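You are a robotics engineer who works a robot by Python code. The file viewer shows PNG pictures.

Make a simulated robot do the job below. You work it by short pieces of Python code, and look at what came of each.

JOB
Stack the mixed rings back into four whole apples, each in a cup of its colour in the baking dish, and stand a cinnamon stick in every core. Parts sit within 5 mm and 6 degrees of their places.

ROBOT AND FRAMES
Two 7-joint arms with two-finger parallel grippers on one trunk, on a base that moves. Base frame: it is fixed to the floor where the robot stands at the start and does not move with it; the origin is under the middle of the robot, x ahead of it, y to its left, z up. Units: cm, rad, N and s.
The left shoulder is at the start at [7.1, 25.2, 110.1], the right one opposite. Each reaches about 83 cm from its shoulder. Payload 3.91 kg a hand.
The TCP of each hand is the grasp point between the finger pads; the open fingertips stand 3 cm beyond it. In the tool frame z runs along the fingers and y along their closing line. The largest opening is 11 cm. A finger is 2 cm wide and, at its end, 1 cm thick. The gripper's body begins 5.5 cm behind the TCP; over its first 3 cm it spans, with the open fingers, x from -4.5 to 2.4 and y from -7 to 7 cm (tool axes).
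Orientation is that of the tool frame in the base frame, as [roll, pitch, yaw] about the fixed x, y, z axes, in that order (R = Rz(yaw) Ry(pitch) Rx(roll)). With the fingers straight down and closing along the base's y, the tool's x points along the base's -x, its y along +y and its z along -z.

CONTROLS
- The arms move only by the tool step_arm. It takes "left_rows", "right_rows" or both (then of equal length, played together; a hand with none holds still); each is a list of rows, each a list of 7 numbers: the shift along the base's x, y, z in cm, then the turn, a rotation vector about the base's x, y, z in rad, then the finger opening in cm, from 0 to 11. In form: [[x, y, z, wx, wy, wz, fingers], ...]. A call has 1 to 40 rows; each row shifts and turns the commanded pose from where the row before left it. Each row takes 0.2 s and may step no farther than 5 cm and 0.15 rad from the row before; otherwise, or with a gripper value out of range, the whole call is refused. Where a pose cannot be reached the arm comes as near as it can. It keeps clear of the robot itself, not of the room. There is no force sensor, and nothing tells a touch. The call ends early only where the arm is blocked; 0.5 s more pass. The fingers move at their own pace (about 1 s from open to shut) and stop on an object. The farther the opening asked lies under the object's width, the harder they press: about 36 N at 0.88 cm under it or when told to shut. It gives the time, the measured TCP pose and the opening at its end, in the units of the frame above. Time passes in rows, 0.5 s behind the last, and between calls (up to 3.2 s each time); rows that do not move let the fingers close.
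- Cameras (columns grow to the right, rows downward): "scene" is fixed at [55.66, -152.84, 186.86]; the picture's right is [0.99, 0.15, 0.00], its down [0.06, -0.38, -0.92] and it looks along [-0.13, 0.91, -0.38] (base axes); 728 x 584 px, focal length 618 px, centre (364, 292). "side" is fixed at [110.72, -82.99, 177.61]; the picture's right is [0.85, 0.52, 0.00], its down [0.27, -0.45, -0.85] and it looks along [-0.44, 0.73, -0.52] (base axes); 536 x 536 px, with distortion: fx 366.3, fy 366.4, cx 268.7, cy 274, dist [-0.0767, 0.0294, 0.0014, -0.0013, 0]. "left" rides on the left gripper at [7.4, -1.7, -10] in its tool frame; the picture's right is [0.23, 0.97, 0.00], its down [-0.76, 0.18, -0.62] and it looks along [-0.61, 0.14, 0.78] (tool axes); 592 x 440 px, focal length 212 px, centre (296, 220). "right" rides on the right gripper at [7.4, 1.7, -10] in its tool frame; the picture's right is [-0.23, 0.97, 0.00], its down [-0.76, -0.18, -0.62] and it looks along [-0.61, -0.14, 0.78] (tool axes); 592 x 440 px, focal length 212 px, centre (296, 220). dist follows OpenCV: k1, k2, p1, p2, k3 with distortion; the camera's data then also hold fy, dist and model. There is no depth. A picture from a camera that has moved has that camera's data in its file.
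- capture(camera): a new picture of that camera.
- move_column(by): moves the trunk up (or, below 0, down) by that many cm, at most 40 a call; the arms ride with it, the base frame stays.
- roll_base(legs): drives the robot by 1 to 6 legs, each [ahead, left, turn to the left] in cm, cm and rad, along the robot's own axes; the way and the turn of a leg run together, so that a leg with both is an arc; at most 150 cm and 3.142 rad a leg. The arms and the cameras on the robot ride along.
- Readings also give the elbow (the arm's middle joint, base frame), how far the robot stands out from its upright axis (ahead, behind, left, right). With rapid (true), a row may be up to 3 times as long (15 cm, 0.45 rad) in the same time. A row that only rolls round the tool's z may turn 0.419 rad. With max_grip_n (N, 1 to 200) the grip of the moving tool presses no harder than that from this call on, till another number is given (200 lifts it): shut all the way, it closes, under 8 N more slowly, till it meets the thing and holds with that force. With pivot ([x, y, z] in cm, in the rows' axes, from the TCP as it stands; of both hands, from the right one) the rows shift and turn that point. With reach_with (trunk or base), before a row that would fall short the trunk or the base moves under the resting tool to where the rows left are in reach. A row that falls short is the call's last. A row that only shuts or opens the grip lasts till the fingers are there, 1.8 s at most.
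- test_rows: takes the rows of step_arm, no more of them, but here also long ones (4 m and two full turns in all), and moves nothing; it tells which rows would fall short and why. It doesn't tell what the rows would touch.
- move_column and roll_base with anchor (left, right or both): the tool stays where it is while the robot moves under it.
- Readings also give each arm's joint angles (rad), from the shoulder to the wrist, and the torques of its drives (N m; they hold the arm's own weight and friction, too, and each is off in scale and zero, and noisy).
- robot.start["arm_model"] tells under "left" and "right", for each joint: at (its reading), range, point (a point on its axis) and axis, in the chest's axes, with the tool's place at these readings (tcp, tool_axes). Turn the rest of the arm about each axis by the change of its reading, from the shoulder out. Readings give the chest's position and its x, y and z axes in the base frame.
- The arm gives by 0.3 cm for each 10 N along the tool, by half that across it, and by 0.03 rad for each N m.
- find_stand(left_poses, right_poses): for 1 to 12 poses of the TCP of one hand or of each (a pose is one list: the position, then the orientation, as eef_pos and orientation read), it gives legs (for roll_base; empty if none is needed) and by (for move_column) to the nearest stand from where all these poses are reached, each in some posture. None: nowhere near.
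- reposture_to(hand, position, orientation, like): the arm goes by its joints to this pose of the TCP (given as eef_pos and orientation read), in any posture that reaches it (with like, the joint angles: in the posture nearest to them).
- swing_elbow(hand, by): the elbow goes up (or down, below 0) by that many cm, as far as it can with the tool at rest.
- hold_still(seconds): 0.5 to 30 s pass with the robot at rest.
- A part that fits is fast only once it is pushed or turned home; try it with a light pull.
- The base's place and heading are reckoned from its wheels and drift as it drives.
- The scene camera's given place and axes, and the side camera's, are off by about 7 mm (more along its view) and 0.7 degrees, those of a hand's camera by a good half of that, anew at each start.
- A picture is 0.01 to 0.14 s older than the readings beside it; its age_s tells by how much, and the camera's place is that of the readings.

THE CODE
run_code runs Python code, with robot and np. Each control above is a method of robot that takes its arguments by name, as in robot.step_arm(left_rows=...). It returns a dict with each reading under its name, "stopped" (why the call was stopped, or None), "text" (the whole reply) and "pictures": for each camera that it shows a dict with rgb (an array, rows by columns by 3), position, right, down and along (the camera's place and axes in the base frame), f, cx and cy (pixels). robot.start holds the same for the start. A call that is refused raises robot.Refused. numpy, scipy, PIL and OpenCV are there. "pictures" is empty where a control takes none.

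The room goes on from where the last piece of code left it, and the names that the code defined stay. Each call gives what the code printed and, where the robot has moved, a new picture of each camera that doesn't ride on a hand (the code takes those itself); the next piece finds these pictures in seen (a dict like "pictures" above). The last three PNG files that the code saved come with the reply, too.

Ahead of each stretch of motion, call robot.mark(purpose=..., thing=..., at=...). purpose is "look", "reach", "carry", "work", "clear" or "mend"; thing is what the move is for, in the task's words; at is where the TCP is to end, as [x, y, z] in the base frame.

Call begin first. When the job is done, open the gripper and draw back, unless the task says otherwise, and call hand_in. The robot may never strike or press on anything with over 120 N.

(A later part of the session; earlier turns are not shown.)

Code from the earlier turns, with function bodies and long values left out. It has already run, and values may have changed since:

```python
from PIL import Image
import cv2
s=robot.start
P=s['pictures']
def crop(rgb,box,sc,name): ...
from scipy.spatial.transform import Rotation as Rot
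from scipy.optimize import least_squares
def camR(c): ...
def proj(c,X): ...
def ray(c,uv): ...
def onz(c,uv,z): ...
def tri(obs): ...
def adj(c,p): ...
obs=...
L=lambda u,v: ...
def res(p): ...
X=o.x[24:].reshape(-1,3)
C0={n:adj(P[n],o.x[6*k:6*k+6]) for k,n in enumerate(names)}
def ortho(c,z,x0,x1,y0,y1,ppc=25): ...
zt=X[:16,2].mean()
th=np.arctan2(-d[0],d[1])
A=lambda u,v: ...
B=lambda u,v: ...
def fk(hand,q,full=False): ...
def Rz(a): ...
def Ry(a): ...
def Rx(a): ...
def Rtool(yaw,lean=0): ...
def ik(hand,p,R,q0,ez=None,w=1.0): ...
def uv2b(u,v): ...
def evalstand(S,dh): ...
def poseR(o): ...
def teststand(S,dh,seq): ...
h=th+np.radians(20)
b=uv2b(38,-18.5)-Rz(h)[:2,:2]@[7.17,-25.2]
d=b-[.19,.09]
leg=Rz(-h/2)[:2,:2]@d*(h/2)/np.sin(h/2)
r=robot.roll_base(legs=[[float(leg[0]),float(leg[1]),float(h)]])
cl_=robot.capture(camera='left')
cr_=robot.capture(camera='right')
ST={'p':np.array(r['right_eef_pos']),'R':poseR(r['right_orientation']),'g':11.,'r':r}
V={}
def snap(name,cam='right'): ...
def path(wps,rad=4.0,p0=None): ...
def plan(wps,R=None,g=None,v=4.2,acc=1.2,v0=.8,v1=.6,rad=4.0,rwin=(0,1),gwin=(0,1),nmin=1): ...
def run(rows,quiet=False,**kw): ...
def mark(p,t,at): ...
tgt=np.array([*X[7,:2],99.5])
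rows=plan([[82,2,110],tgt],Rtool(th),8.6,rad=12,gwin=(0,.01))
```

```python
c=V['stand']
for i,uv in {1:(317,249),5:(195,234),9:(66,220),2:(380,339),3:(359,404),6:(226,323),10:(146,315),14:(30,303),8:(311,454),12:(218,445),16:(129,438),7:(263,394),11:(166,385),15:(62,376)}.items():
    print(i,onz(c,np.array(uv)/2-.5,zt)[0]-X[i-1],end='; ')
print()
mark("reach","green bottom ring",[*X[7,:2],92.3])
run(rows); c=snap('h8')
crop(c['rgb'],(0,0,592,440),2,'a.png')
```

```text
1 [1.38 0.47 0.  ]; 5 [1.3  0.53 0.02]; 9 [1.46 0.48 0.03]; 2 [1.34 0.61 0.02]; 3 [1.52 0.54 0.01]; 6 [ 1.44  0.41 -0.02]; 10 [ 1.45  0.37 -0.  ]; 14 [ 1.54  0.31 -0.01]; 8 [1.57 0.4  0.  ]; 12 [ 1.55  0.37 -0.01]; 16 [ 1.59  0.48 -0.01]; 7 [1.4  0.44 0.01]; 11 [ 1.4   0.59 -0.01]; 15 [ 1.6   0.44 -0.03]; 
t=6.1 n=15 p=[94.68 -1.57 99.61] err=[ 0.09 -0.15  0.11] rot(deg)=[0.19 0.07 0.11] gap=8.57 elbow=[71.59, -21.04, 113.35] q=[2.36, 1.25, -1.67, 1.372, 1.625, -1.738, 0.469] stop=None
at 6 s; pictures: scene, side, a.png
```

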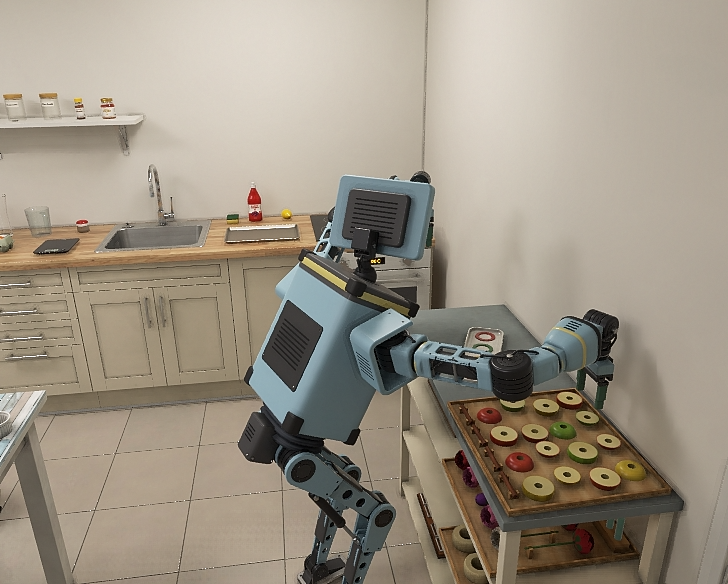

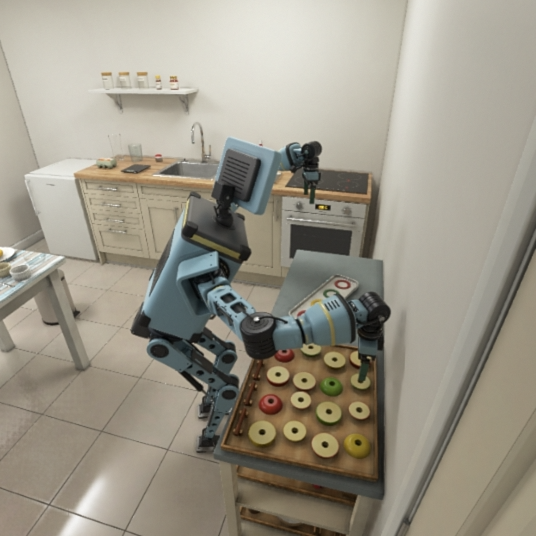

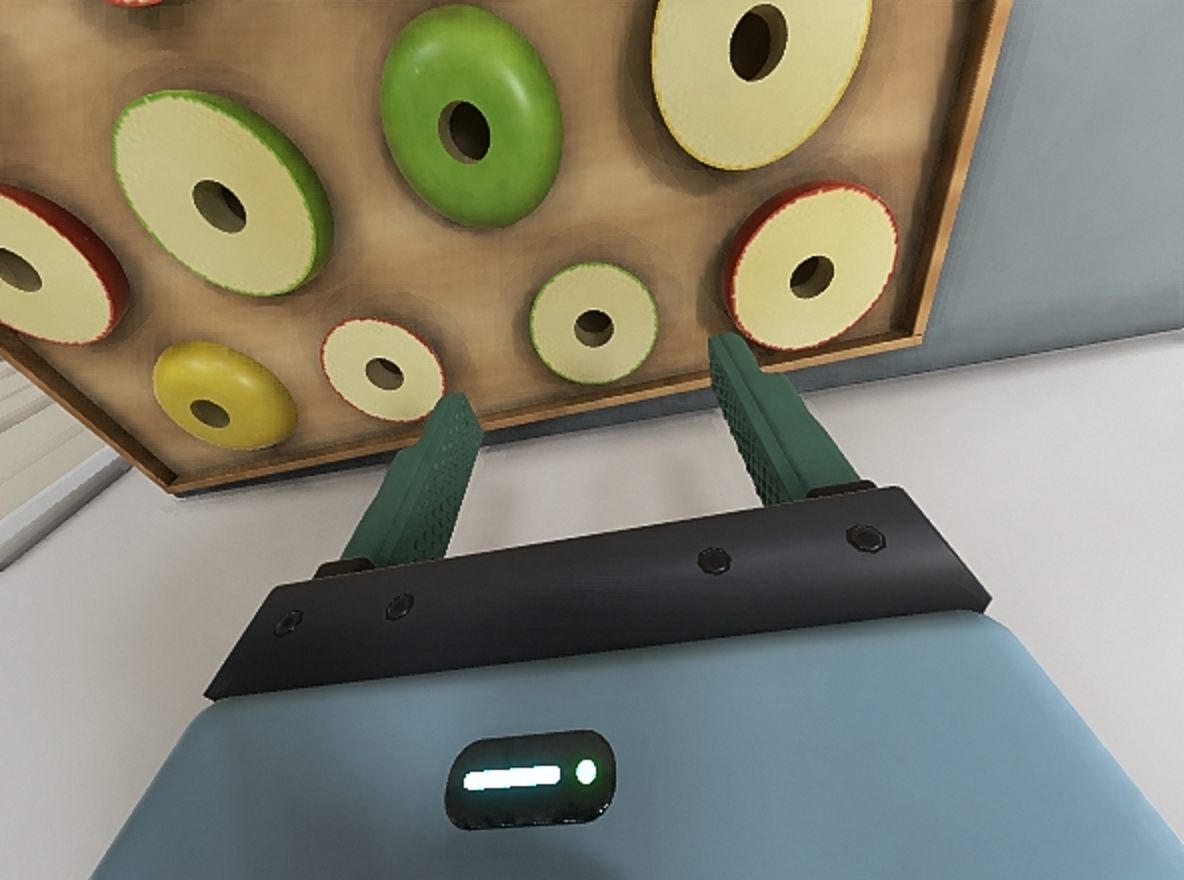

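```python
from scipy.ndimage import map_coordinates, gaussian_filter1d
def samp(img,uv):
    return np.stack([map_coordinates(img[...,k].astype(float),[uv[...,1],uv[...,0]],order=1,mode='nearest') for k in range(3)],-1)
def edges(c,ctr,rad,win=.35,n=48,mode='out_bright',amin=12,ang=None,w=(1/3,1/3,1/3)):
    a=np.linspace(0,2*np.pi,n,endpoint=False) if ang is None else ang
    rs=np.linspace(rad-win,rad+win,41)
    Pw=np.array(ctr)[None,None]+np.stack([np.cos(a)[:,None]*rs,np.sin(a)[:,None]*rs,0*a[:,None]*rs],-1)
    uv=proj(c,Pw.reshape(-1,3)).reshape(len(a),-1,2); I=samp(c['rgb'],uv); out=[]
    for k in range(len(a)):
        if uv[k].min()<1 or uv[k,:,0].max()>c['rgb'].shape[1]-2 or uv[k,:,1].max()>c['rgb'].shape[0]-2: continue
        step=np.linalg.norm(uv[k,-1]-uv[k,0])/40
        G=gaussian_filter1d(I[k],.7/step,axis=0,order=1,mode='nearest')/step
        g=G@np.array(w) if mode=='out_bright' else (-G@np.array(w) if mode=='in_bright' else np.linalg.norm(G,axis=1)/1.7)
        j=np.argmax(g)
        if j<2 or j>38 or g[j]<amin: continue
        dj=.5*(g[j-1]-g[j+1])/(g[j-1]-2*g[j]+g[j+1])
        out.append(uv[k,j]+dj*(uv[k,j+1]-uv[k,j-1])/2)
    return np.array(out).reshape(-1,2)
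def fitc(c,E,z,c0,r0,fixr=False):
    Q=onz(c,E,z)[:,:2]
    f=(lambda p:np.linalg.norm(Q-p[:2],axis=1)-(r0 if fixr else p[2]))
    o=least_squares(f,[c0[0],c0[1],r0],loss='cauchy',f_scale=.03)
    return o.x,np.median(np.abs(o.fun)),np.abs(o.fun)<.09
def findc(c,ctr,rad,wins=(.5,.3),fixr=False,**kw):
    ctr=np.array(ctr,float)
    for w in wins:
        E=edges(c,ctr,rad,w,**kw)
        if len(E)<10: return None
        p,m,ok=fitc(c,E,ctr[2],ctr,rad,fixr); ctr[:2]=p[:2]
    return dict(c=ctr,r=p[2],m=m,E=E[ok],n=int(ok.sum()))
def centre_px(c,ctr,rad,**kw):
    f=findc(c,ctr,rad,**kw)
    return None if f is None else (proj(c,f['c'])[0],f)
OB=[]  # (view, id, pixel, sigma)
man={'h8':{8:(594,328),4:(811,276),12:(384,373),16:(209,413),11:(219,205),7:(464,131),3:(758,42)},
 'stand':{1:(317,249),5:(195,234),9:(66,220),2:(380,339),3:(359,404),6:(226,323),10:(146,315),14:(30,303),8:(311,454),12:(218,445),16:(129,438),7:(263,394),11:(166,385),15:(62,376)}}
TOPS=(1,7,9,16)
for v,dd in man.items():
    for i,uv in dd.items():
        c=V[v]; c0=onz(c,np.array(uv)/2-.5,zt)[0]
        o_=centre_px(c,c0,.9,mode='any' if i in TOPS else 'out_bright',amin=6)
        if o_: OB.append((v,i-1,o_[0],.3 if i in TOPS else .15)); f=o_[1]; print(v,i,f['c'],round(f['r'],3),round(f['m'],3),f['n'],f['c']-X[i-1])
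for v,dd in {'stand':{0:(564,312),1:(638,357),2:(703,396)},'standL':{2:(196,162),3:(296,263)}}.items():
    for i,uv in dd.items():
        c=V[v]; c0=onz(c,np.array(uv)/2-.5,88.7)[0]
        o_=centre_px(c,c0,3.5,w=(0,0,1),wins=(.6,.4)); OB.append((v,16+i,o_[0],.3)); f=o_[1]; print(v,'cup',i,f['c'],round(f['r'],3),round(f['m'],3),f['n'],f['c']-X[16+i])
im=Image.fromarray(np.vstack([V['stand']['rgb'][150:260,190:420],V['h8']['rgb'][150:260,190:420]])); im.resize((im.width*6,im.height*6),Image.BICUBIC).save('a.png')
```

```text
h8 8 [95.31 -1.41 90.59] 0.921 0.01 48 [0.72 0.01 0.  ]
h8 4 [92.02  7.82 90.59] 0.911 0.009 48 [ 0.76 -0.13 -0.  ]
h8 12 [ 98.78 -11.71  90.59] 0.922 0.008 48 [ 0.77  0.2  -0.01]
h8 16 [102.19 -21.56  90.59] 0.928 0.01 48 [ 0.78  0.23 -0.01]
h8 11 [ 91.72 -16.64  90.59] 0.925 0.007 48 [ 0.92  0.15 -0.01]
h8 7 [88.35 -6.82 90.59] 0.922 0.005 43 [0.91 0.06 0.01]
h8 3 [85.    2.94 90.59] 0.919 0.003 38 [ 0.94 -0.07  0.01]
stand 1 [69.62 -1.87 90.59] 0.912 0.015 48 [1.45 0.52 0.  ]
stand 5 [ 73.04 -11.82  90.59] 0.922 0.009 48 [1.47 0.47 0.02]
stand 9 [ 76.48 -21.78  90.59] 0.908 0.022 48 [1.51 0.5  0.03]
stand 2 [76.26  4.55 90.59] 0.928 0.022 48 [1.43 0.63 0.02]
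stand 3 [85.54  3.55 90.59] 0.913 0.018 48 [1.48 0.54 0.01]
stand 6 [81.2  -9.68 90.59] 0.924 0.021 48 [ 1.56  0.47 -0.02]
stand 10 [ 83.72 -16.82  90.59] 0.926 0.013 48 [ 1.6   0.46 -0.  ]
stand 14 [ 87.17 -26.81  90.59] 0.921 0.013 48 [ 1.69  0.44 -0.01]
stand 8 [96.16 -0.91 90.59] 0.94 0.024 46 [1.57 0.52 0.  ]
stand 12 [ 99.72 -11.42  90.59] 0.94 0.026 48 [ 1.71  0.49 -0.01]
stand 16 [103.21 -21.43  90.59] 0.912 0.023 46 [ 1.8   0.37 -0.01]
stand 7 [89.01 -6.42 90.59] 0.942 0.015 48 [1.56 0.46 0.01]
stand 11 [ 92.52 -16.4   90.59] 0.929 0.023 46 [ 1.72  0.4  -0.01]
stand 15 [ 95.98 -26.41  90.59] 0.918 0.022 46 [ 1.79  0.38 -0.03]
stand cup 0 [66.28 20.99 88.7 ] 3.573 0.019 47 [ 1.31  0.41 -0.02]
stand cup 1 [67.43 30.46 88.7 ] 3.604 0.03 46 [ 1.25  0.44 -0.  ]
stand cup 2 [68.59 40.01 88.7 ] 3.606 0.028 45 [ 1.22  0.37 -0.01]
standL cup 2 [68.73 39.76 88.7 ] 3.651 0.029 46 [ 1.36  0.12 -0.01]
standL cup 3 [69.93 49.35 88.7 ] 3.638 0.026 48 [ 1.37  0.28 -0.01]
at 6 s; pictures: a.png
```

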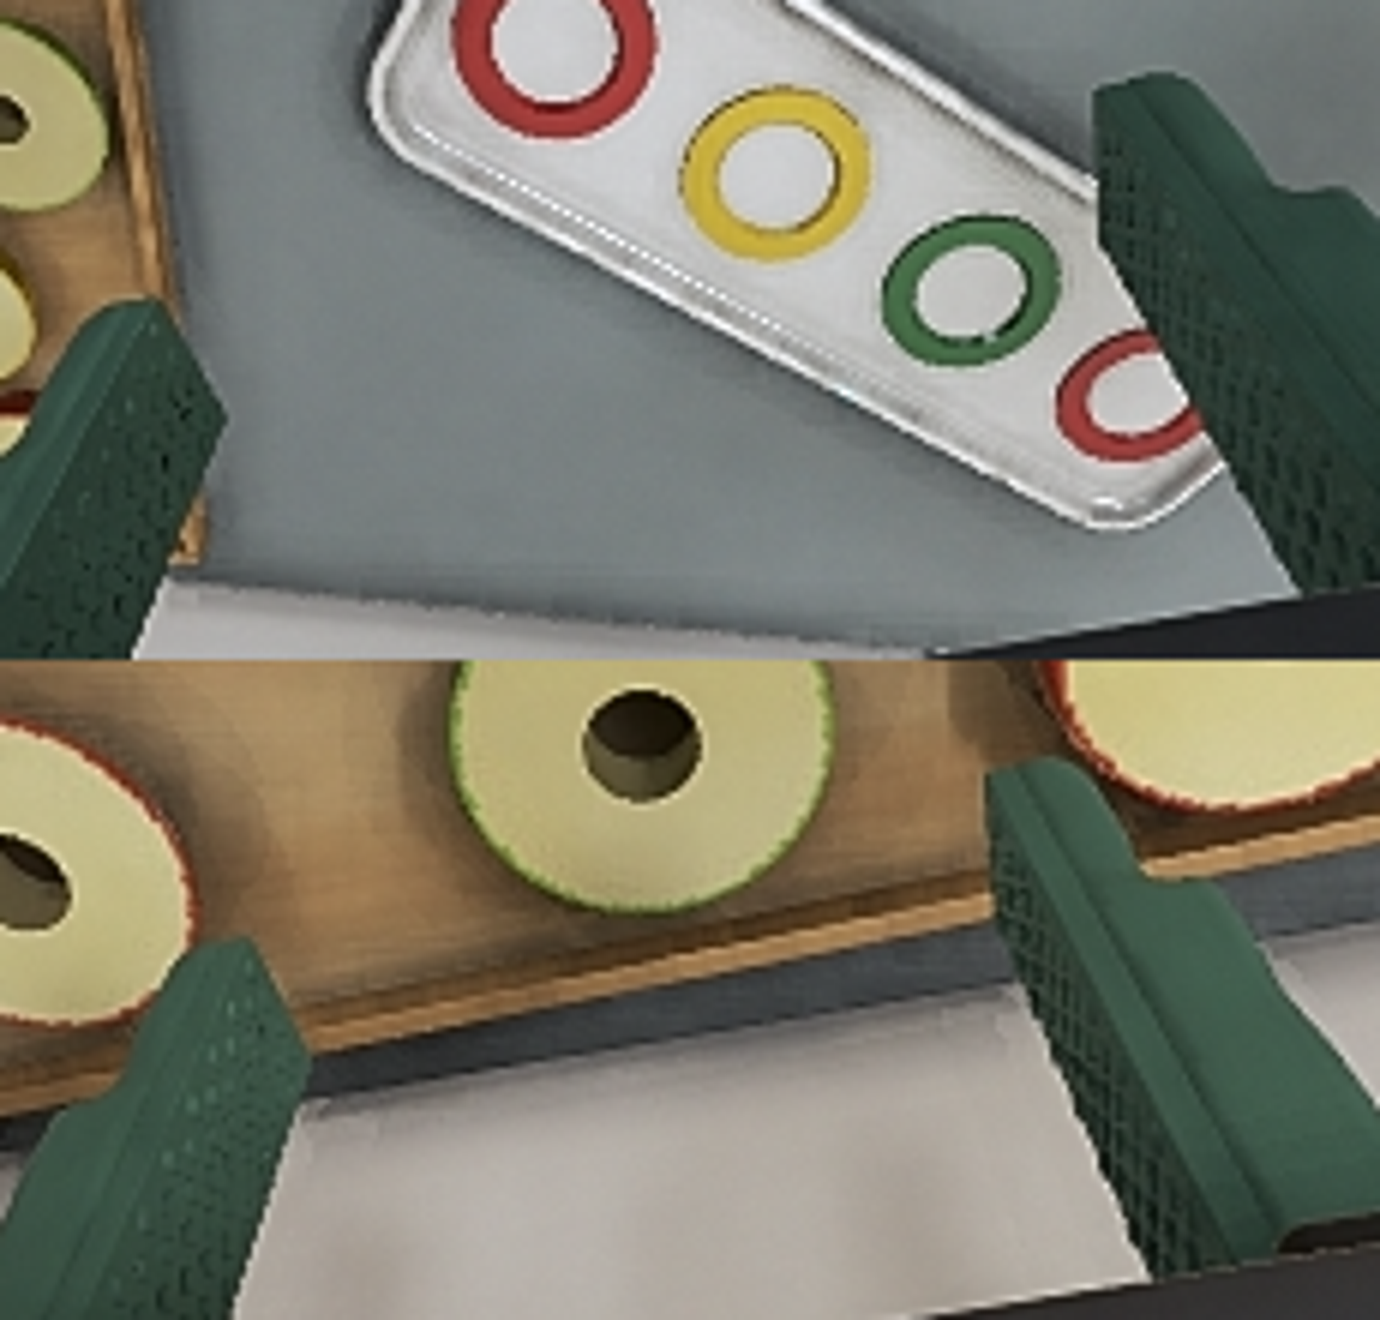

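```python
for v in('stand','h8'):
    c=V[v]; print(c['tR'].T@(c['position']-c['tp']), np.round(camR(c)@c['tR'],4).tolist())
MP=np.array([7.4,1.7,-10.]); MR=np.mean([camR(V[v])@V[v]['tR'] for v in('stand','h8')],0); u_,_,vt=np.linalg.svd(MR); MR=u_@vt
def mount(c,m,pv=None):
    d=dict(c); R=camR(c)
    d['position']=c['position']+R.T@m[:3]; R=Rot.from_rotvec(m[3:6]).as_matrix()@R
    if pv is not None:
        Q=Rot.from_rotvec(pv[3:]).as_matrix(); tp=c['tp']
        d['position']=tp+Q@(d['position']-tp)+pv[:3]; R=R@Q.T
    d['right'],d['down'],d['along']=R; return d
TC={'position':MP,'right':MR[0],'down':MR[1],'along':MR[2],'f':211.8,'cx':296.,'cy':220.}
F=lambda u,v:np.array([u/6+190,v/6+150])-.5
FO=[(1,-5.5,F(157,302)),(-1,-5.5,F(228,418)),(1,5.5,F(1094,92)),(-1,5.5,F(1100,243)),(1,-4.29,F(248,280)),(-1,-4.29,F(312,395)),(1,4.29,F(985,115)),(-1,4.29,F(993,262))]
for sx,y,uv in FO: print(proj(TC,[sx*1.0,y,3])[0]-uv,end=' ')
print()
def BA(views,extra_pts=0,verbose=True):
    nv=len(views)
    def unpack(p):
        return p[:6],p[6:12],p[12:18],p[18:24],p[24:27],p[27:31],p[31:31+6*nv].reshape(-1,6),p[31+6*nv:].reshape(-1,3)
    def res(p):
        mr,ml,ps,pd,dr,fg,pv,Xw=unpack(p)
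        # Xw in present odometry frame; old frame = drift applied about the base
        b=np.array([20.85,9.72,0]); Xo=(Xw-b)@Rz(dr[2]).T+b+[dr[0],dr[1],0]
        old={'scene':adj(P['scene'],ps),'side':adj(P['side'],pd),'left':mount(P['left'],ml),'right':mount(P['right'],mr)}
        pr={n:proj(old[n],Xo) for n in old}
        r=[(pr[n][j]-uv)/0.35 for n,j,uv in obs]
        pr={v:proj(mount(V[v],ml if v.endswith('L') else mr,pv[k]),Xw) for k,v in enumerate(views)}
        r+=[(pr[v][j]-uv)/sg for v,j,uv,sg in OB if v in pr]
        tc=mount(TC,mr)
        r+=[(proj(tc,[sx*fg[0]+fg[2],y+np.sign(y)*fg[3],fg[1]])[0]-uv)/.5 for sx,y,uv in FO]
        r+=[[(fg[0]-1)/.15,(fg[1]-3)/.06,fg[2]/.03,fg[3]/.1]]
        r+=[mr[:3]/.3,mr[3:]/.006,ml[:3]/.3,ml[3:]/.006,ps[:3]/.7,ps[3:]/.01,pd[:3]/.7,pd[3:]/.01,dr/[1,1,.02],(pv/[.04,.04,.04,.0012,.0012,.0012]).ravel()]
        r+=[(Xw[:16,2]-Xw[:16,2].mean())/.03,(Xw[16:20,2]-Xw[16:20,2].mean())/.02]
        return np.concatenate(r)
    p0=np.r_[np.zeros(27),1,3,0,0,np.zeros(6*nv),X.ravel()]
    o=least_squares(res,p0,loss='soft_l1',f_scale=2,x_scale='jac'); 
    sg=np.sqrt(np.diag(np.linalg.inv(o.jac.T@o.jac)))
    out=unpack(o.x); sgs=unpack(sg)
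    if verbose:
        k=[1,1,1,57.3,57.3,57.3]
        print('mr',out[0]*k,'+-',sgs[0]*k,'\nml',out[1]*k,'\ndrift',out[4]*[1,1,57.3],'finger',out[5],'rms',np.sqrt(np.mean(o.fun**2)))
        print(out[6]*k); print(np.c_[out[7],sgs[7]])
    return out
sol=BA(['stand','standL','h8']); mr,ml,XW=sol[0],sol[1],sol[7]
```

```text
[  7.23   1.63 -10.15] [[-0.2272, 0.9738, -0.002], [-0.7611, -0.1789, -0.6234], [-0.6074, -0.1401, 0.7819]]
[ 7.43  1.79 -9.86] [[-0.2275, 0.9738, 0.0015], [-0.7623, -0.1771, -0.6225], [-0.6059, -0.1428, 0.7826]]
[ 2.2  -7.12] [ 2.1 -4.6] [ 4.91 -5.95] [ 3.8  -4.17] [ 2.89 -6.83] [ 2.89 -3.66] [ 3.83 -5.68] [ 3.96 -3.88] 
mr [ 0.25 -0.23 -0.24 -0.35  0.14 -0.68] +- [0.03 0.06 0.16 0.11 0.08 0.08] 
ml [ 0.27 -0.18  0.12 -0.13 -0.16 -0.16] 
drift [-0.7  -0.35  0.33] finger [ 0.95  2.99 -0.01  0.04] rms 0.4279049161589976
[[-0.02 -0.   -0.01  0.02  0.06 -0.03]
 [-0.    0.01 -0.    0.02  0.01  0.01]
 [ 0.02 -0.    0.02 -0.02 -0.02  0.02]]
[[ 68.64  -1.94  90.35   0.1    0.07   0.16]
 [ 75.35   4.43  90.34   0.1    0.05   0.16]
 [ 84.56   3.36  90.34   0.1    0.05   0.16]
 [ 91.75   8.24  90.35   0.1    0.06   0.16]
 [ 71.95 -11.9   90.34   0.09   0.07   0.16]
 [ 80.06  -9.8   90.35   0.1    0.06   0.16]
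 [ 87.86  -6.6   90.35   0.1    0.05   0.16]
 [ 94.98  -1.18  90.34   0.1    0.05   0.16]
 [ 75.27 -21.86  90.33   0.1    0.09   0.16]
 [ 82.47 -16.93  90.35   0.1    0.07   0.16]
 [ 91.16 -16.54  90.36   0.1    0.06   0.16]
 [ 98.35 -11.63  90.34   0.11   0.06   0.16]
 [ 78.55 -31.79  90.34   0.13   0.12   0.16]
 [ 85.77 -26.89  90.34   0.11   0.08   0.16]
 [ 94.46 -26.51  90.34   0.12   0.08   0.16]
 [101.66 -21.58  90.33   0.12   0.08   0.16]
 [ 65.55  21.01  88.59   0.11   0.08   0.18]
 [ 66.82  30.45  88.58   0.12   0.09   0.18]
 [ 68.09  40.02  88.59   0.13   0.11   0.18]
 [ 69.31  49.54  88.58   0.15   0.12   0.18]]
at 6 s; pictures: none, as the robot has not moved
```

```python
print('cmd',ST['p'],'read',ST['r']['right_eef_pos'])
for k in range(3):
    q=robot.capture(camera='right'); c=q['pictures']['right']
    Rt=camR(c).T@MR
    print(c['position'],c['position']-Rt@MP,np.degrees(Rot.from_matrix(Rt@ST['R'].T).as_rotvec()),q['taken'],q['text'][:200])
r=ST['r']; print(r['chest position'],r['chest axes'],r['robot x, y, heading'])
p,R=fk('right',r['right_joint angles']); print(np.array(r['chest axes']).T@p+r['chest position'])
c=V['stand']; Rt=camR(c).T@MR; print(c['position']-Rt@MP,c['tp'])
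```

```text
cmd [94.59 -1.42 99.5 ] read [94.68, -1.57, 99.61]
[ 87.08  -2.32 109.48] [94.62 -1.52 99.47] [0.09 0.09 0.1 ]  taken
[ 87.08  -2.32 109.48] [94.62 -1.52 99.47] [0.09 0.09 0.1 ]  taken
[ 87.08  -2.32 109.48] [94.62 -1.52 99.47] [0.09 0.09 0.1 ]  taken
[25.02, 13.35, 110.98] [[0.6763, 0.5435, -0.4972], [-0.6264, 0.7795, 0.0], [0.3875, 0.3114, 0.8677]] [20.86, 9.72, 0.678]
[94.67 -1.34 99.59]
[ 56.24  19.46 121.49] [ 56.07  19.39 121.34]
at 6 s; pictures: none, as the robot has not moved
```

```python
LOG=[]
def rebase(c,cmd):
    Rt=camR(c).T@MR; pimp=c['position']-Rt@MP
    Rm=Rot.from_matrix([Rt,c['tR']]).mean().as_matrix()
    c['read']=(c['tp']+pimp)/2; c['cmd']=np.array(cmd); LOG.append(c['read']-cmd)
    c['tp']=np.array(cmd,float); c['tR']=Rm
    c['position']=c['tp']+Rm@MP; c['right'],c['down'],c['along']=MR@Rm.T
rebase(V['stand'],np.array([56.07,19.39,121.34])); rebase(V['h8'],ST['p'])
_snap=snap
def snap(name,cam='right'):
    c=_snap(name,cam)
    if cam=='right': rebase(c,ST['p'].copy()); return mount(c,mr)
    return c
sol=BA(['stand','standL','h8'],verbose=False); mr,ml,XW=sol[0],sol[1],sol[7]; print(mr,sol[5],XW[7],XW[16])
ZT=XW[:16,2].mean(); c=mount(V['h8'],mr)
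for i in (8,12,4,11,3):
    f=findc(c,[*XW[i-1,:2],ZT],.92)
    fo=findc(c,f['c'],3.05 if i in(8,12) else 3.5,mode='in_bright',wins=(.25,.2),w=(.4,.4,.2))
    print(i,f['c'],f['r'],fo['c'],fo['r'],fo['n'])
def draw(c,circs,name,box=None,sc=4,pts=()):
    box=box or (0,0,c['rgb'].shape[1],c['rgb'].shape[0])
    im=np.array(Image.fromarray(c['rgb']).crop(box).resize(((box[2]-box[0])*sc,(box[3]-box[1])*sc),Image.BICUBIC))
    a=np.linspace(0,2*np.pi,60,endpoint=False)
    for ctr,rad,col in circs:
        for uv in proj(c,np.array(ctr)+rad*np.c_[np.cos(a),np.sin(a),0*a])[::(1 if rad>2 else 3)]:
            cv2.circle(im,tuple(np.round((uv+.5-box[:2])*sc-.5).astype(int).tolist()),1,col,-1)
    for p_,col in pts:
        cv2.circle(im,tuple(np.round((proj(c,p_)[0]+.5-box[:2])*sc-.5).astype(int).tolist()),2,col,-1)
    if name: Image.fromarray(im).save(name)
    return im
# hole depth
for i in (3,7,11,8,4):
    best=[]
    for hh in np.arange(1.5,2.4,.02):
        ctr=np.array([*XW[i-1,:2],ZT-hh]); a=np.arctan2(*(ctr-c['position'])[1::-1])+np.linspace(-.6,.6,15)
        pts=lambda r_:proj(c,ctr+r_*np.c_[np.cos(a),np.sin(a),0*a])
        best.append(((samp(c['rgb'],pts(.96))-samp(c['rgb'],pts(.88))).mean(),hh))
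    print(i,max(best))
cs_=[]
for i in (3,7,11,8,4,12,16):
    cs_+=[([*XW[i-1,:2],ZT],.92,(0,255,255)),([*XW[i-1,:2],ZT-1.9],.92,(255,0,255))]
    if i in(7,16,11,4): cs_+=[([*XW[i-1,:2],ZT-1.9],3.55,(255,0,255))]
draw(c,cs_,'a.png',(40,0,460,240),3);
```

```text
[ 0.24 -0.25 -0.2  -0.    0.   -0.01] [ 0.94  2.98 -0.01  0.03] [94.99 -1.1  90.31] [65.49 20.99 88.54]
8 [94.97 -1.08 90.31] 0.9324300137448815 [94.97 -1.1  90.31] 2.9735730794143747 48
12 [ 98.36 -11.51  90.31] 0.9295695225894611 [ 98.35 -11.5   90.31] 2.916861607060532 48
4 [91.72  8.34 90.31] 0.9279404597659934 [91.72  8.32 90.31] 3.426192968599873 48
11 [ 91.19 -16.45  90.31] 0.9321826489368054 [ 91.22 -16.39  90.31] 3.4680377210994107 47
3 [84.54  3.44 90.31] 0.9357360259525223 [84.55  3.43 90.31] 3.5354789036299983 28
3 (np.float64(26.053413220188016), np.float64(1.5))
7 (np.float64(35.51184481009175), np.float64(1.6600000000000001))
11 (np.float64(21.703282090828637), np.float64(1.6600000000000001))
8 (np.float64(21.99041924540439), np.float64(1.6600000000000001))
4 (np.float64(15.536984552027992), np.float64(1.58))
at 6 s; pictures: a.png
```

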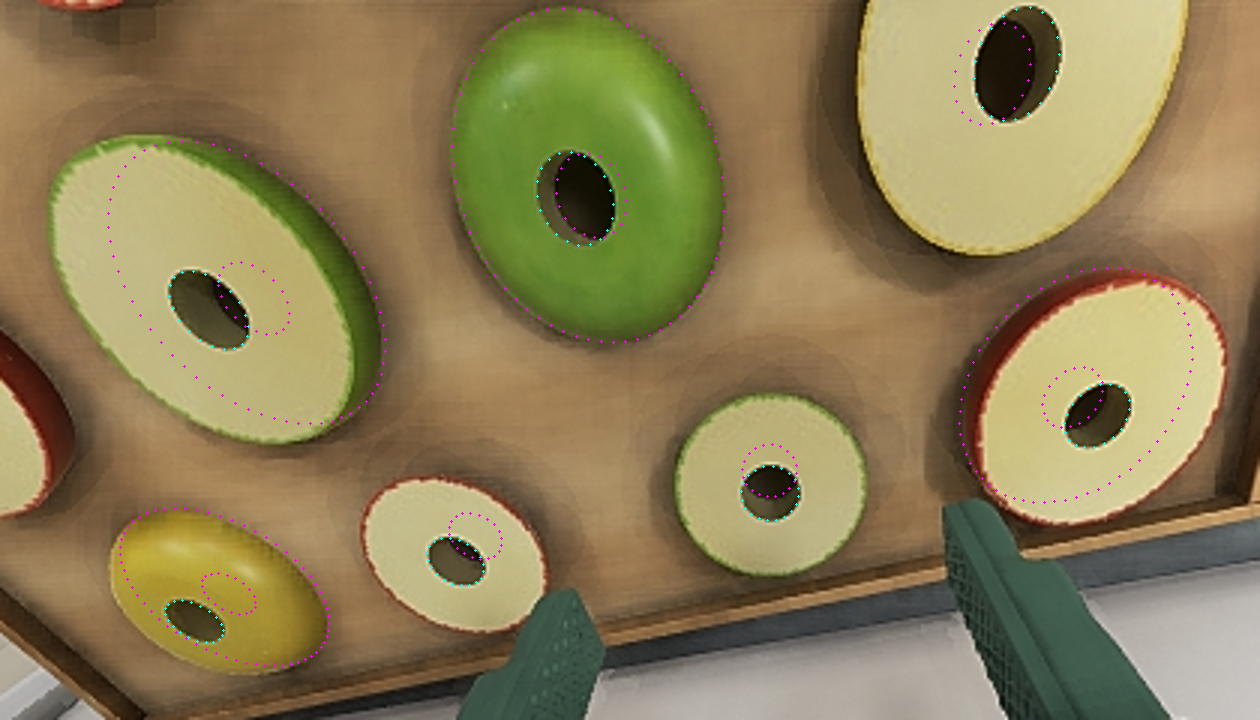

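```python
g8=np.array([94.97,-1.09,ZT+2.2])
rows=plan([g8+[0,0,3],g8],Rtool(th),7.6,v=2.5,acc=.7,v1=.4,gwin=(0,.01))
run(rows); c=snap('g8')
f=findc(c,[*g8[:2],ZT],.93); print(f['c'],f['r'],f['m'])
crop(c['rgb'],(0,0,592,440),2,'a.png')
```

```text
t=7.7 n=5 p=[95.04 -1.15 92.42] err=[ 0.07 -0.06 -0.09] rot(deg)=[0.19 0.07 0.11] gap=7.59 elbow=[71.4, -21.21, 111.05] q=[2.211, 1.26, -1.686, 1.388, 1.607, -1.576, 0.473] stop=None
[95.03 -1.08 90.31] 0.9329228143858749 0.005436193508857212
at 8 s; pictures: scene, side, a.png
```

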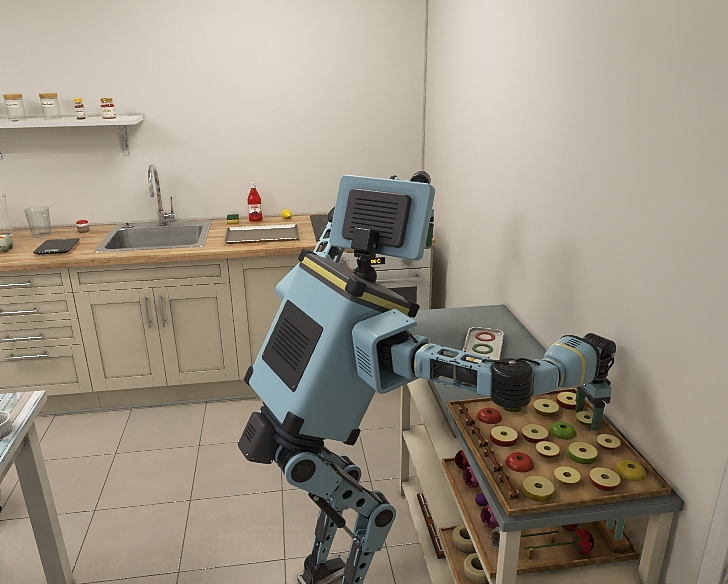

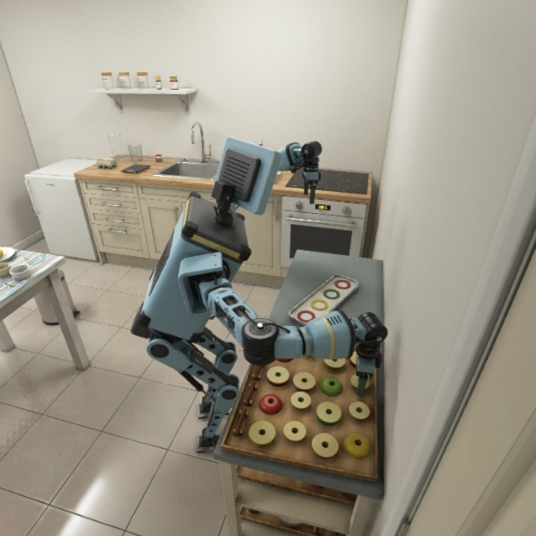

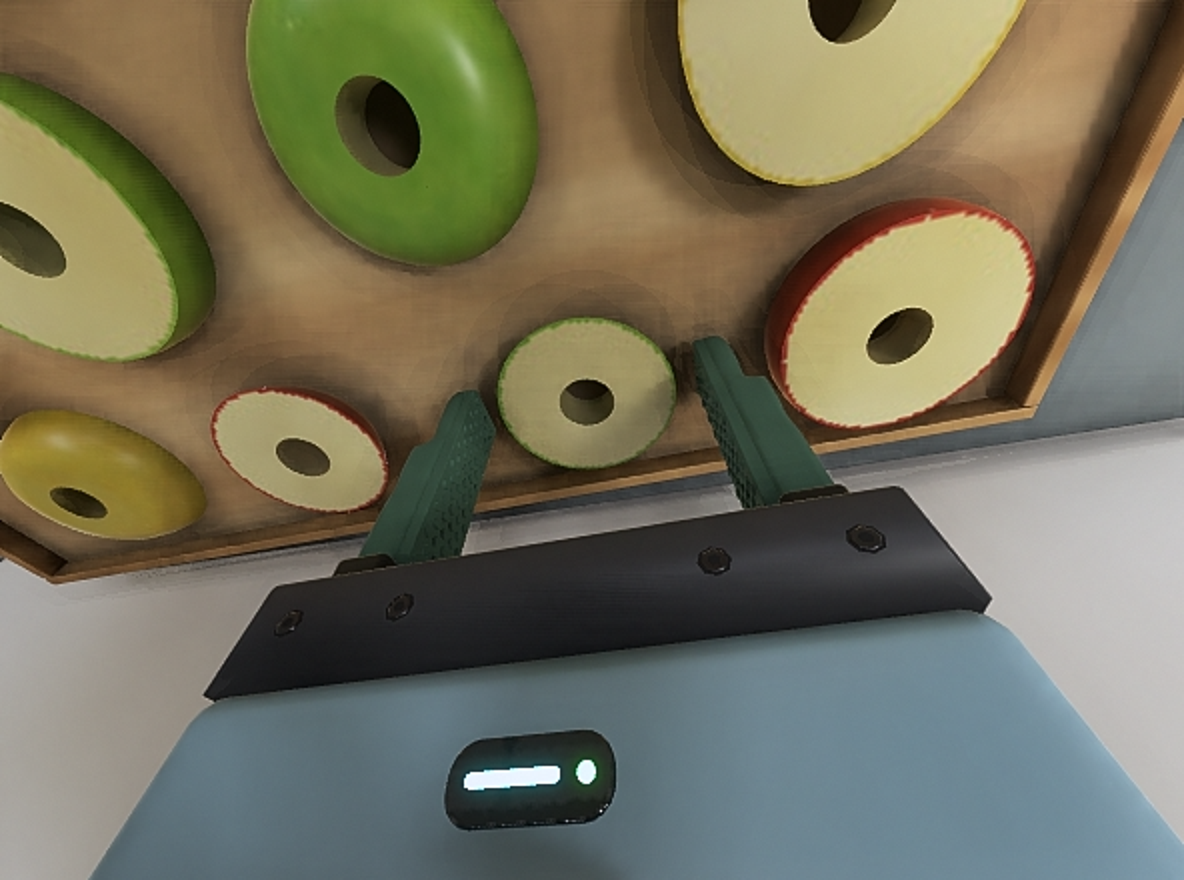

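```python
def addobs(v,ids,zt_=None):
    c=mount(V[v],mr)
    for i in ids:
        o_=centre_px(c,[*XW[i-1,:2],ZT],.93,mode='any' if i in TOPS else 'out_bright',amin=6,wins=(.35,.25))
        if o_ and o_[1]['n']>=30 and o_[1]['m']<.02: OB.append((v,i-1,o_[0],.25 if i in TOPS else .15))
addobs('g8',[8,12,16,7,4,11])
def toolcam(c):
    d=mount(TC,mr); d['rgb']=c['rgb']; return d
def inhand(c,zt_=2.2,ro=None,mode='out_bright',c0=(0,0)):
    tc=toolcam(c); f=findc(tc,[*c0,zt_],.93,mode=mode,amin=6)
    s_=f"in hand: hole {f['c']} r={f['r']:.3f} m={f['m']:.3f} n={f['n']}"
    print(s_); return f
def grip(n=18):
    return run([[0,0,0,0,0,0,0.]],max_grip_n=n)
grip(); c=snap('k8'); inhand(c)
mark("carry","green bottom ring to the green cup",[*XW[18,:2],92.0])
rows=plan([g8+[0,0,6],[*XW[18,:2],98.5],[*XW[18,:2],96.5]],rad=[5,6])
run(rows); c=snap('p8'); inhand(c)
crop(c['rgb'],(0,0,592,440),2,'a.png')
```

```text
t=9.0 n=1 p=[95.05 -1.16 92.41] err=[ 0.08 -0.07 -0.1 ] rot(deg)=[0.19 0.07 0.11] gap=5.85 elbow=[71.4, -21.21, 111.05] q=[2.211, 1.26, -1.686, 1.388, 1.607, -1.576, 0.473] stop=None
in hand: hole [-0.06 -0.01  2.2 ] r=0.932 m=0.007 n=48
t=12.7 n=16 p=[67.98 39.89 96.55] err=[ 0.01 -0.12  0.05] rot(deg)=[0.19 0.07 0.11] gap=5.84 elbow=[71.69, 9.37, 114.79] q=[2.253, 0.305, -1.637, 1.424, 1.726, -1.574, 1.461] stop=None
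in hand: hole [-0.06 -0.01  2.2 ] r=0.934 m=0.006 n=48
at 13 s; pictures: scene, side, a.png
```

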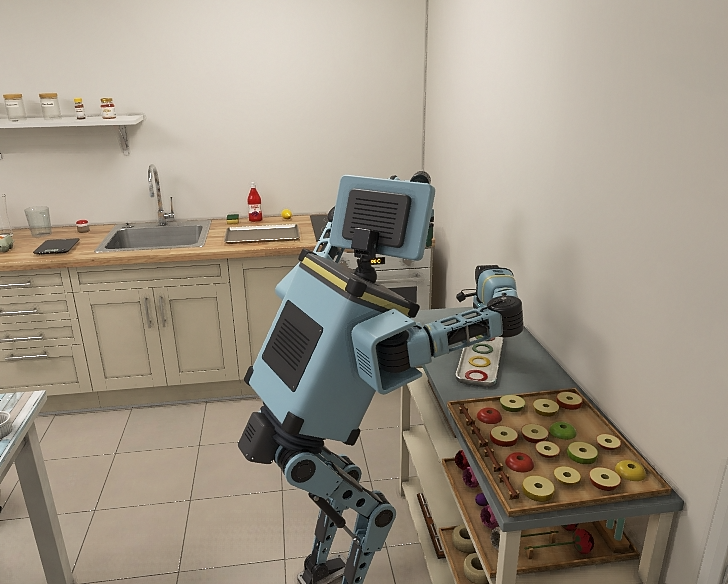

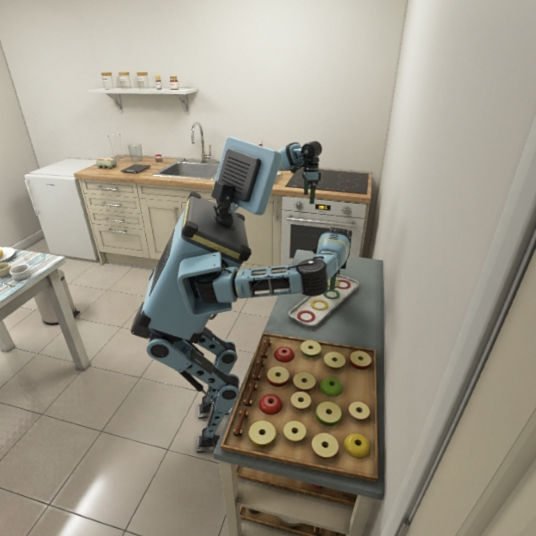

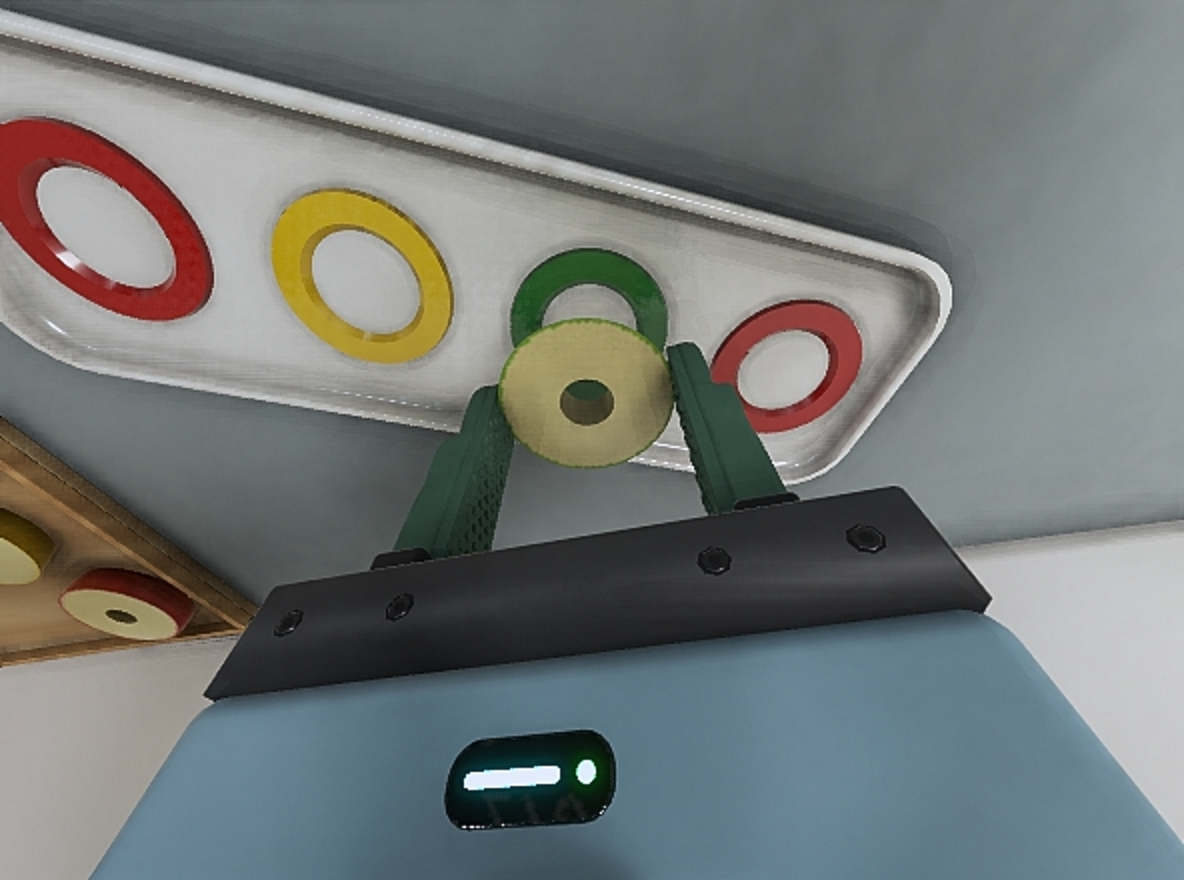

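```python
sol=BA(['stand','standL','h8','g8'],verbose=False); mr,ml,XW=sol[0],sol[1],sol[7]; ZT=XW[:16,2].mean(); print(mr*[1,1,1,57.3,57.3,57.3],sol[5],ZT,sol[6])
cams={'p8':mount(V['p8'],mr),'stand':mount(V['stand'],mr,sol[6][0]),'standL':mount(V['standL'],ml,sol[6][1])}
ED=[]
for v,ids in (('p8',(0,1,2,3)),('stand',(0,1,2)),('standL',(2,3))):
    for i in ids:
        kw={}
        if v=='p8' and i==2: kw['ang']=th+np.pi+np.linspace(-1,1,30)
        f=findc(cams[v],[*XW[16+i,:2],88.25],2.15,mode='in_bright',w=(0,0,1),wins=(.45,.25),**kw)
        print(v,i,f['c'],round(f['r'],3),round(f['m'],3),f['n']); ED.append((v,i,f['E']))
def res(p):
    return np.concatenate([(np.linalg.norm(onz(cams[v],E,p[0])[:,:2]-p[2+2*i:4+2*i],axis=1)-p[1]) for v,i,E in ED])
o=least_squares(res,np.r_[88.25,2.15,XW[16:20,:2].ravel()],loss='cauchy',f_scale=.04); print(o.x)
zf=o.x[0]; CUP=o.x[2:].reshape(4,2)
cs_=[]
for i in range(4): cs_+=[([*CUP[i],zf],o.x[1],(0,255,255)),([*CUP[i],zf+.35],2.5,(0,0,255)),([*CUP[i],zf+.35],3.5,(0,0,255))]
draw(cams['p8'],cs_,'a.png',(0,40,240,200),6); draw(cams['p8'],cs_,'b.png',(240,100,480,260),6);
```

```text
[ 0.24 -0.26 -0.19 -0.25  0.08 -0.52] [ 0.94  2.98 -0.01  0.03] 90.29312231471141 [[ 0.01  0.02  0.02  0.    0.   -0.  ]
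 [-0.01 -0.   -0.01  0.    0.   -0.  ]
 [ 0.03 -0.01  0.01 -0.   -0.    0.  ]
 [-0.02 -0.01  0.01 -0.   -0.    0.  ]]
p8 0 [65.66 20.96 88.25] 2.173 0.011 45
p8 1 [66.89 30.54 88.25] 2.165 0.006 48
p8 2 [68.1  40.11 88.25] 2.147 0.007 30
p8 3 [69.33 49.66 88.25] 2.166 0.01 48
stand 0 [65.6  21.03 88.25] 2.178 0.022 48
stand 1 [66.85 30.57 88.25] 2.148 0.011 48
stand 2 [68.03 40.08 88.25] 2.172 0.021 48
standL 2 [68.14 39.95 88.25] 2.186 0.01 48
standL 3 [69.36 49.53 88.25] 2.192 0.01 48
[88.34  2.16 65.61 21.04 66.84 30.57 68.06 40.02 69.29 49.58]
at 13 s; pictures: a.png, b.png
```

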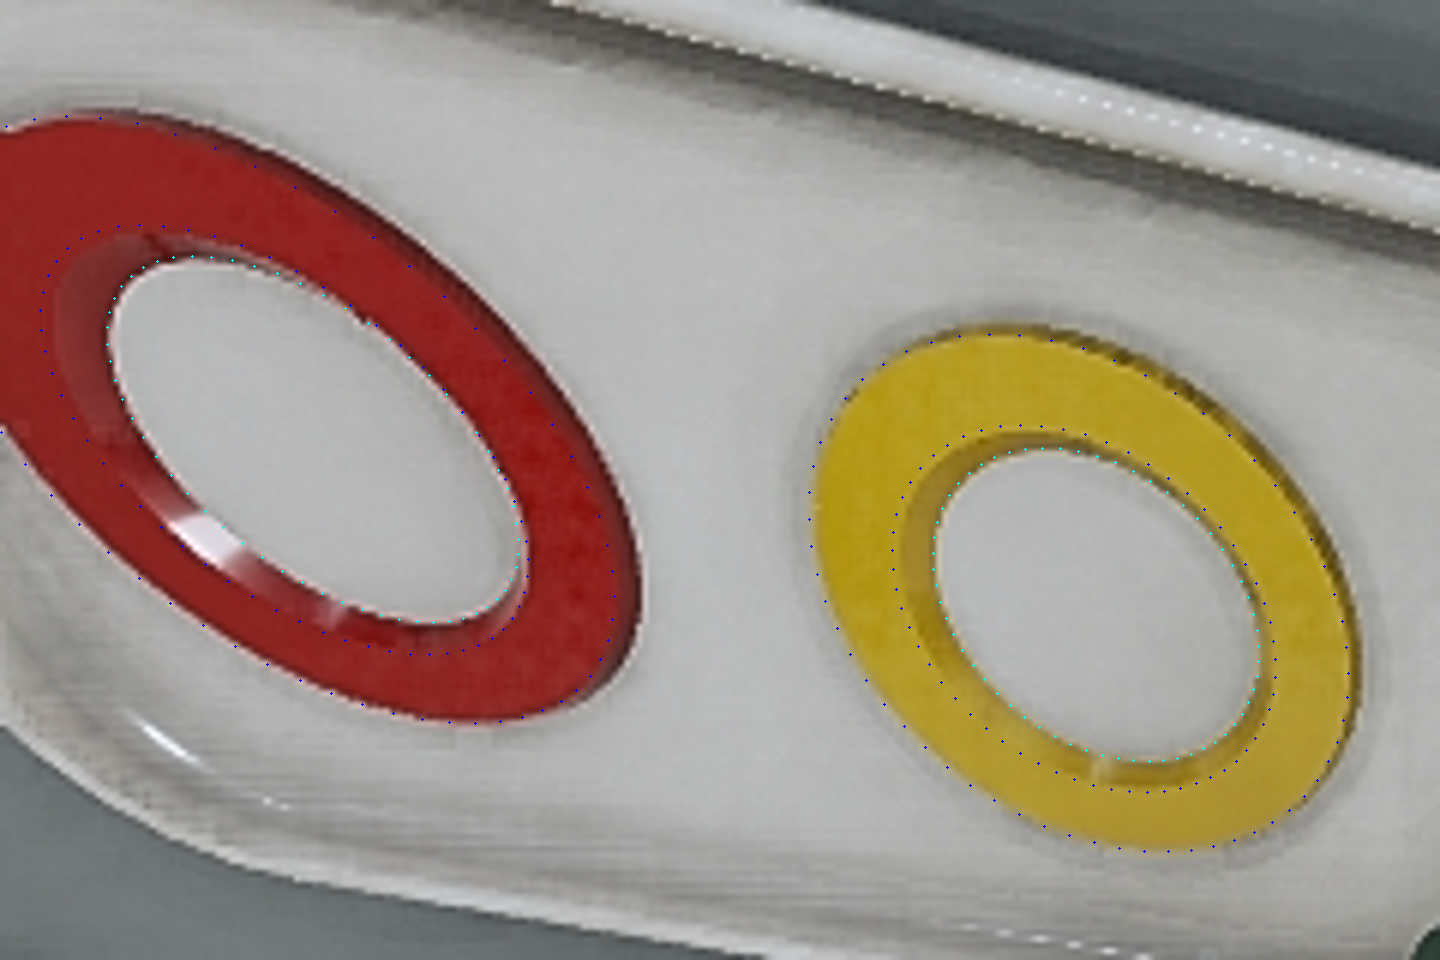

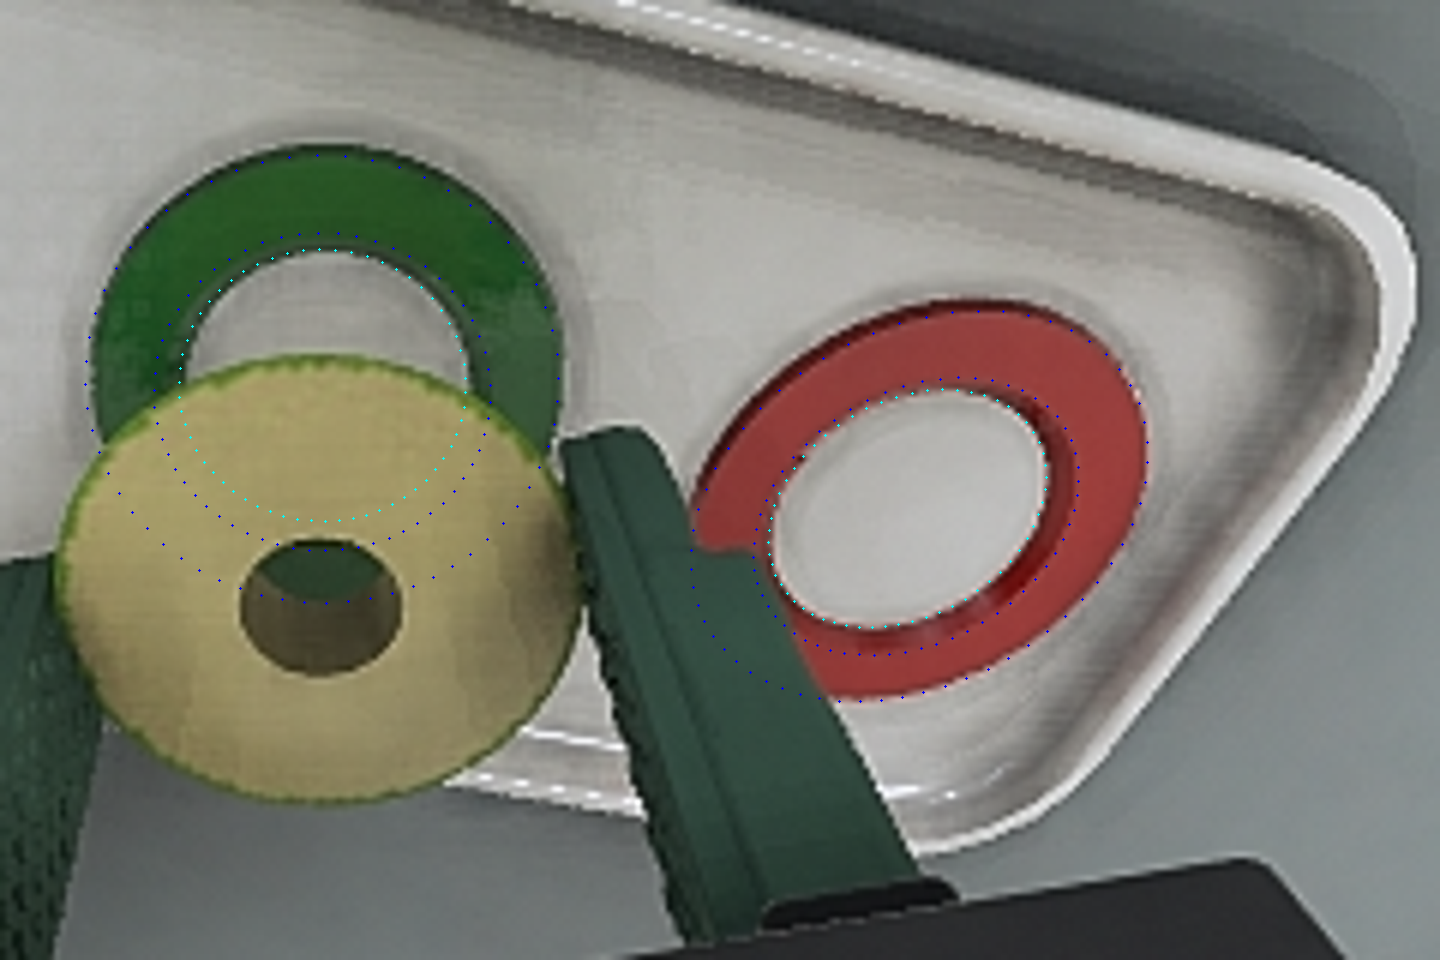

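```python
tc=toolcam(V['p8']); best=[]
for hh in np.arange(1.4,2.1,.02):
    a=np.pi+.22+np.linspace(-.5,.5,15); ctr=np.array([-.06,-.01,2.2+hh])
    pts=lambda r_:proj(tc,ctr+r_*np.c_[np.cos(a),np.sin(a),0*a])
    best.append((round(((samp(tc['rgb'],pts(.97))-samp(tc['rgb'],pts(.87)))[:,0]).mean(),1),round(hh,2)))
print(sorted(best)[-5:])
H=1.7; ZF=88.32
f=findc(cams['p8'],[*CUP[2],ZF],2.16,mode='in_bright',w=(0,0,1),wins=(.3,.2),ang=th+np.pi+np.linspace(-1.1,1.1,30),fixr=True); print(f['c'])
off=ST['R']@np.array([-.06,-.01,2.2])
tgt=np.array([*f['c'][:2],ZF+H])-off; print(tgt)
rows=plan([tgt+[0,0,2],tgt],v=2,acc=.45,v1=.2)
run(rows); c=snap('d8'); inhand(c)
mark("clear","green bottom ring",tgt+[0,0,6])
run([[0,0,0,0,0,0,7.2]]); c=snap('o8'); inhand(c)
crop(c['rgb'],(0,0,592,440),2,'a.png')
```

```text
[(np.float64(11.6), np.float64(1.58)), (np.float64(11.8), np.float64(1.66)), (np.float64(12.7), np.float64(1.6)), (np.float64(12.9), np.float64(1.64)), (np.float64(13.4), np.float64(1.62))]
[68.09 40.11 88.32]
[68.03 40.1  92.22]
t=13.9 n=5 p=[67.96 40.05 92.29] err=[-0.07 -0.05  0.07] rot(deg)=[ 0.23 -0.04  0.11] gap=5.84 elbow=[71.67, 9.49, 112.87] q=[2.175, 0.302, -1.679, 1.426, 1.667, -1.501, 1.464] stop=None
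in hand: hole [-0.06 -0.01  2.2 ] r=0.932 m=0.007 n=48
t=14.6 n=1 p=[67.95 40.01 92.28] err=[-0.08 -0.09  0.06] rot(deg)=[ 0.23 -0.04  0.11] gap=7.21 elbow=[72.02, 9.33, 112.85] q=[2.175, 0.304, -1.679, 1.429, 1.667, -1.501, 1.464] stop=None
in hand: hole [-0.09  0.05  2.2 ] r=0.937 m=0.007 n=48
at 15 s; pictures: scene, side, a.png
```

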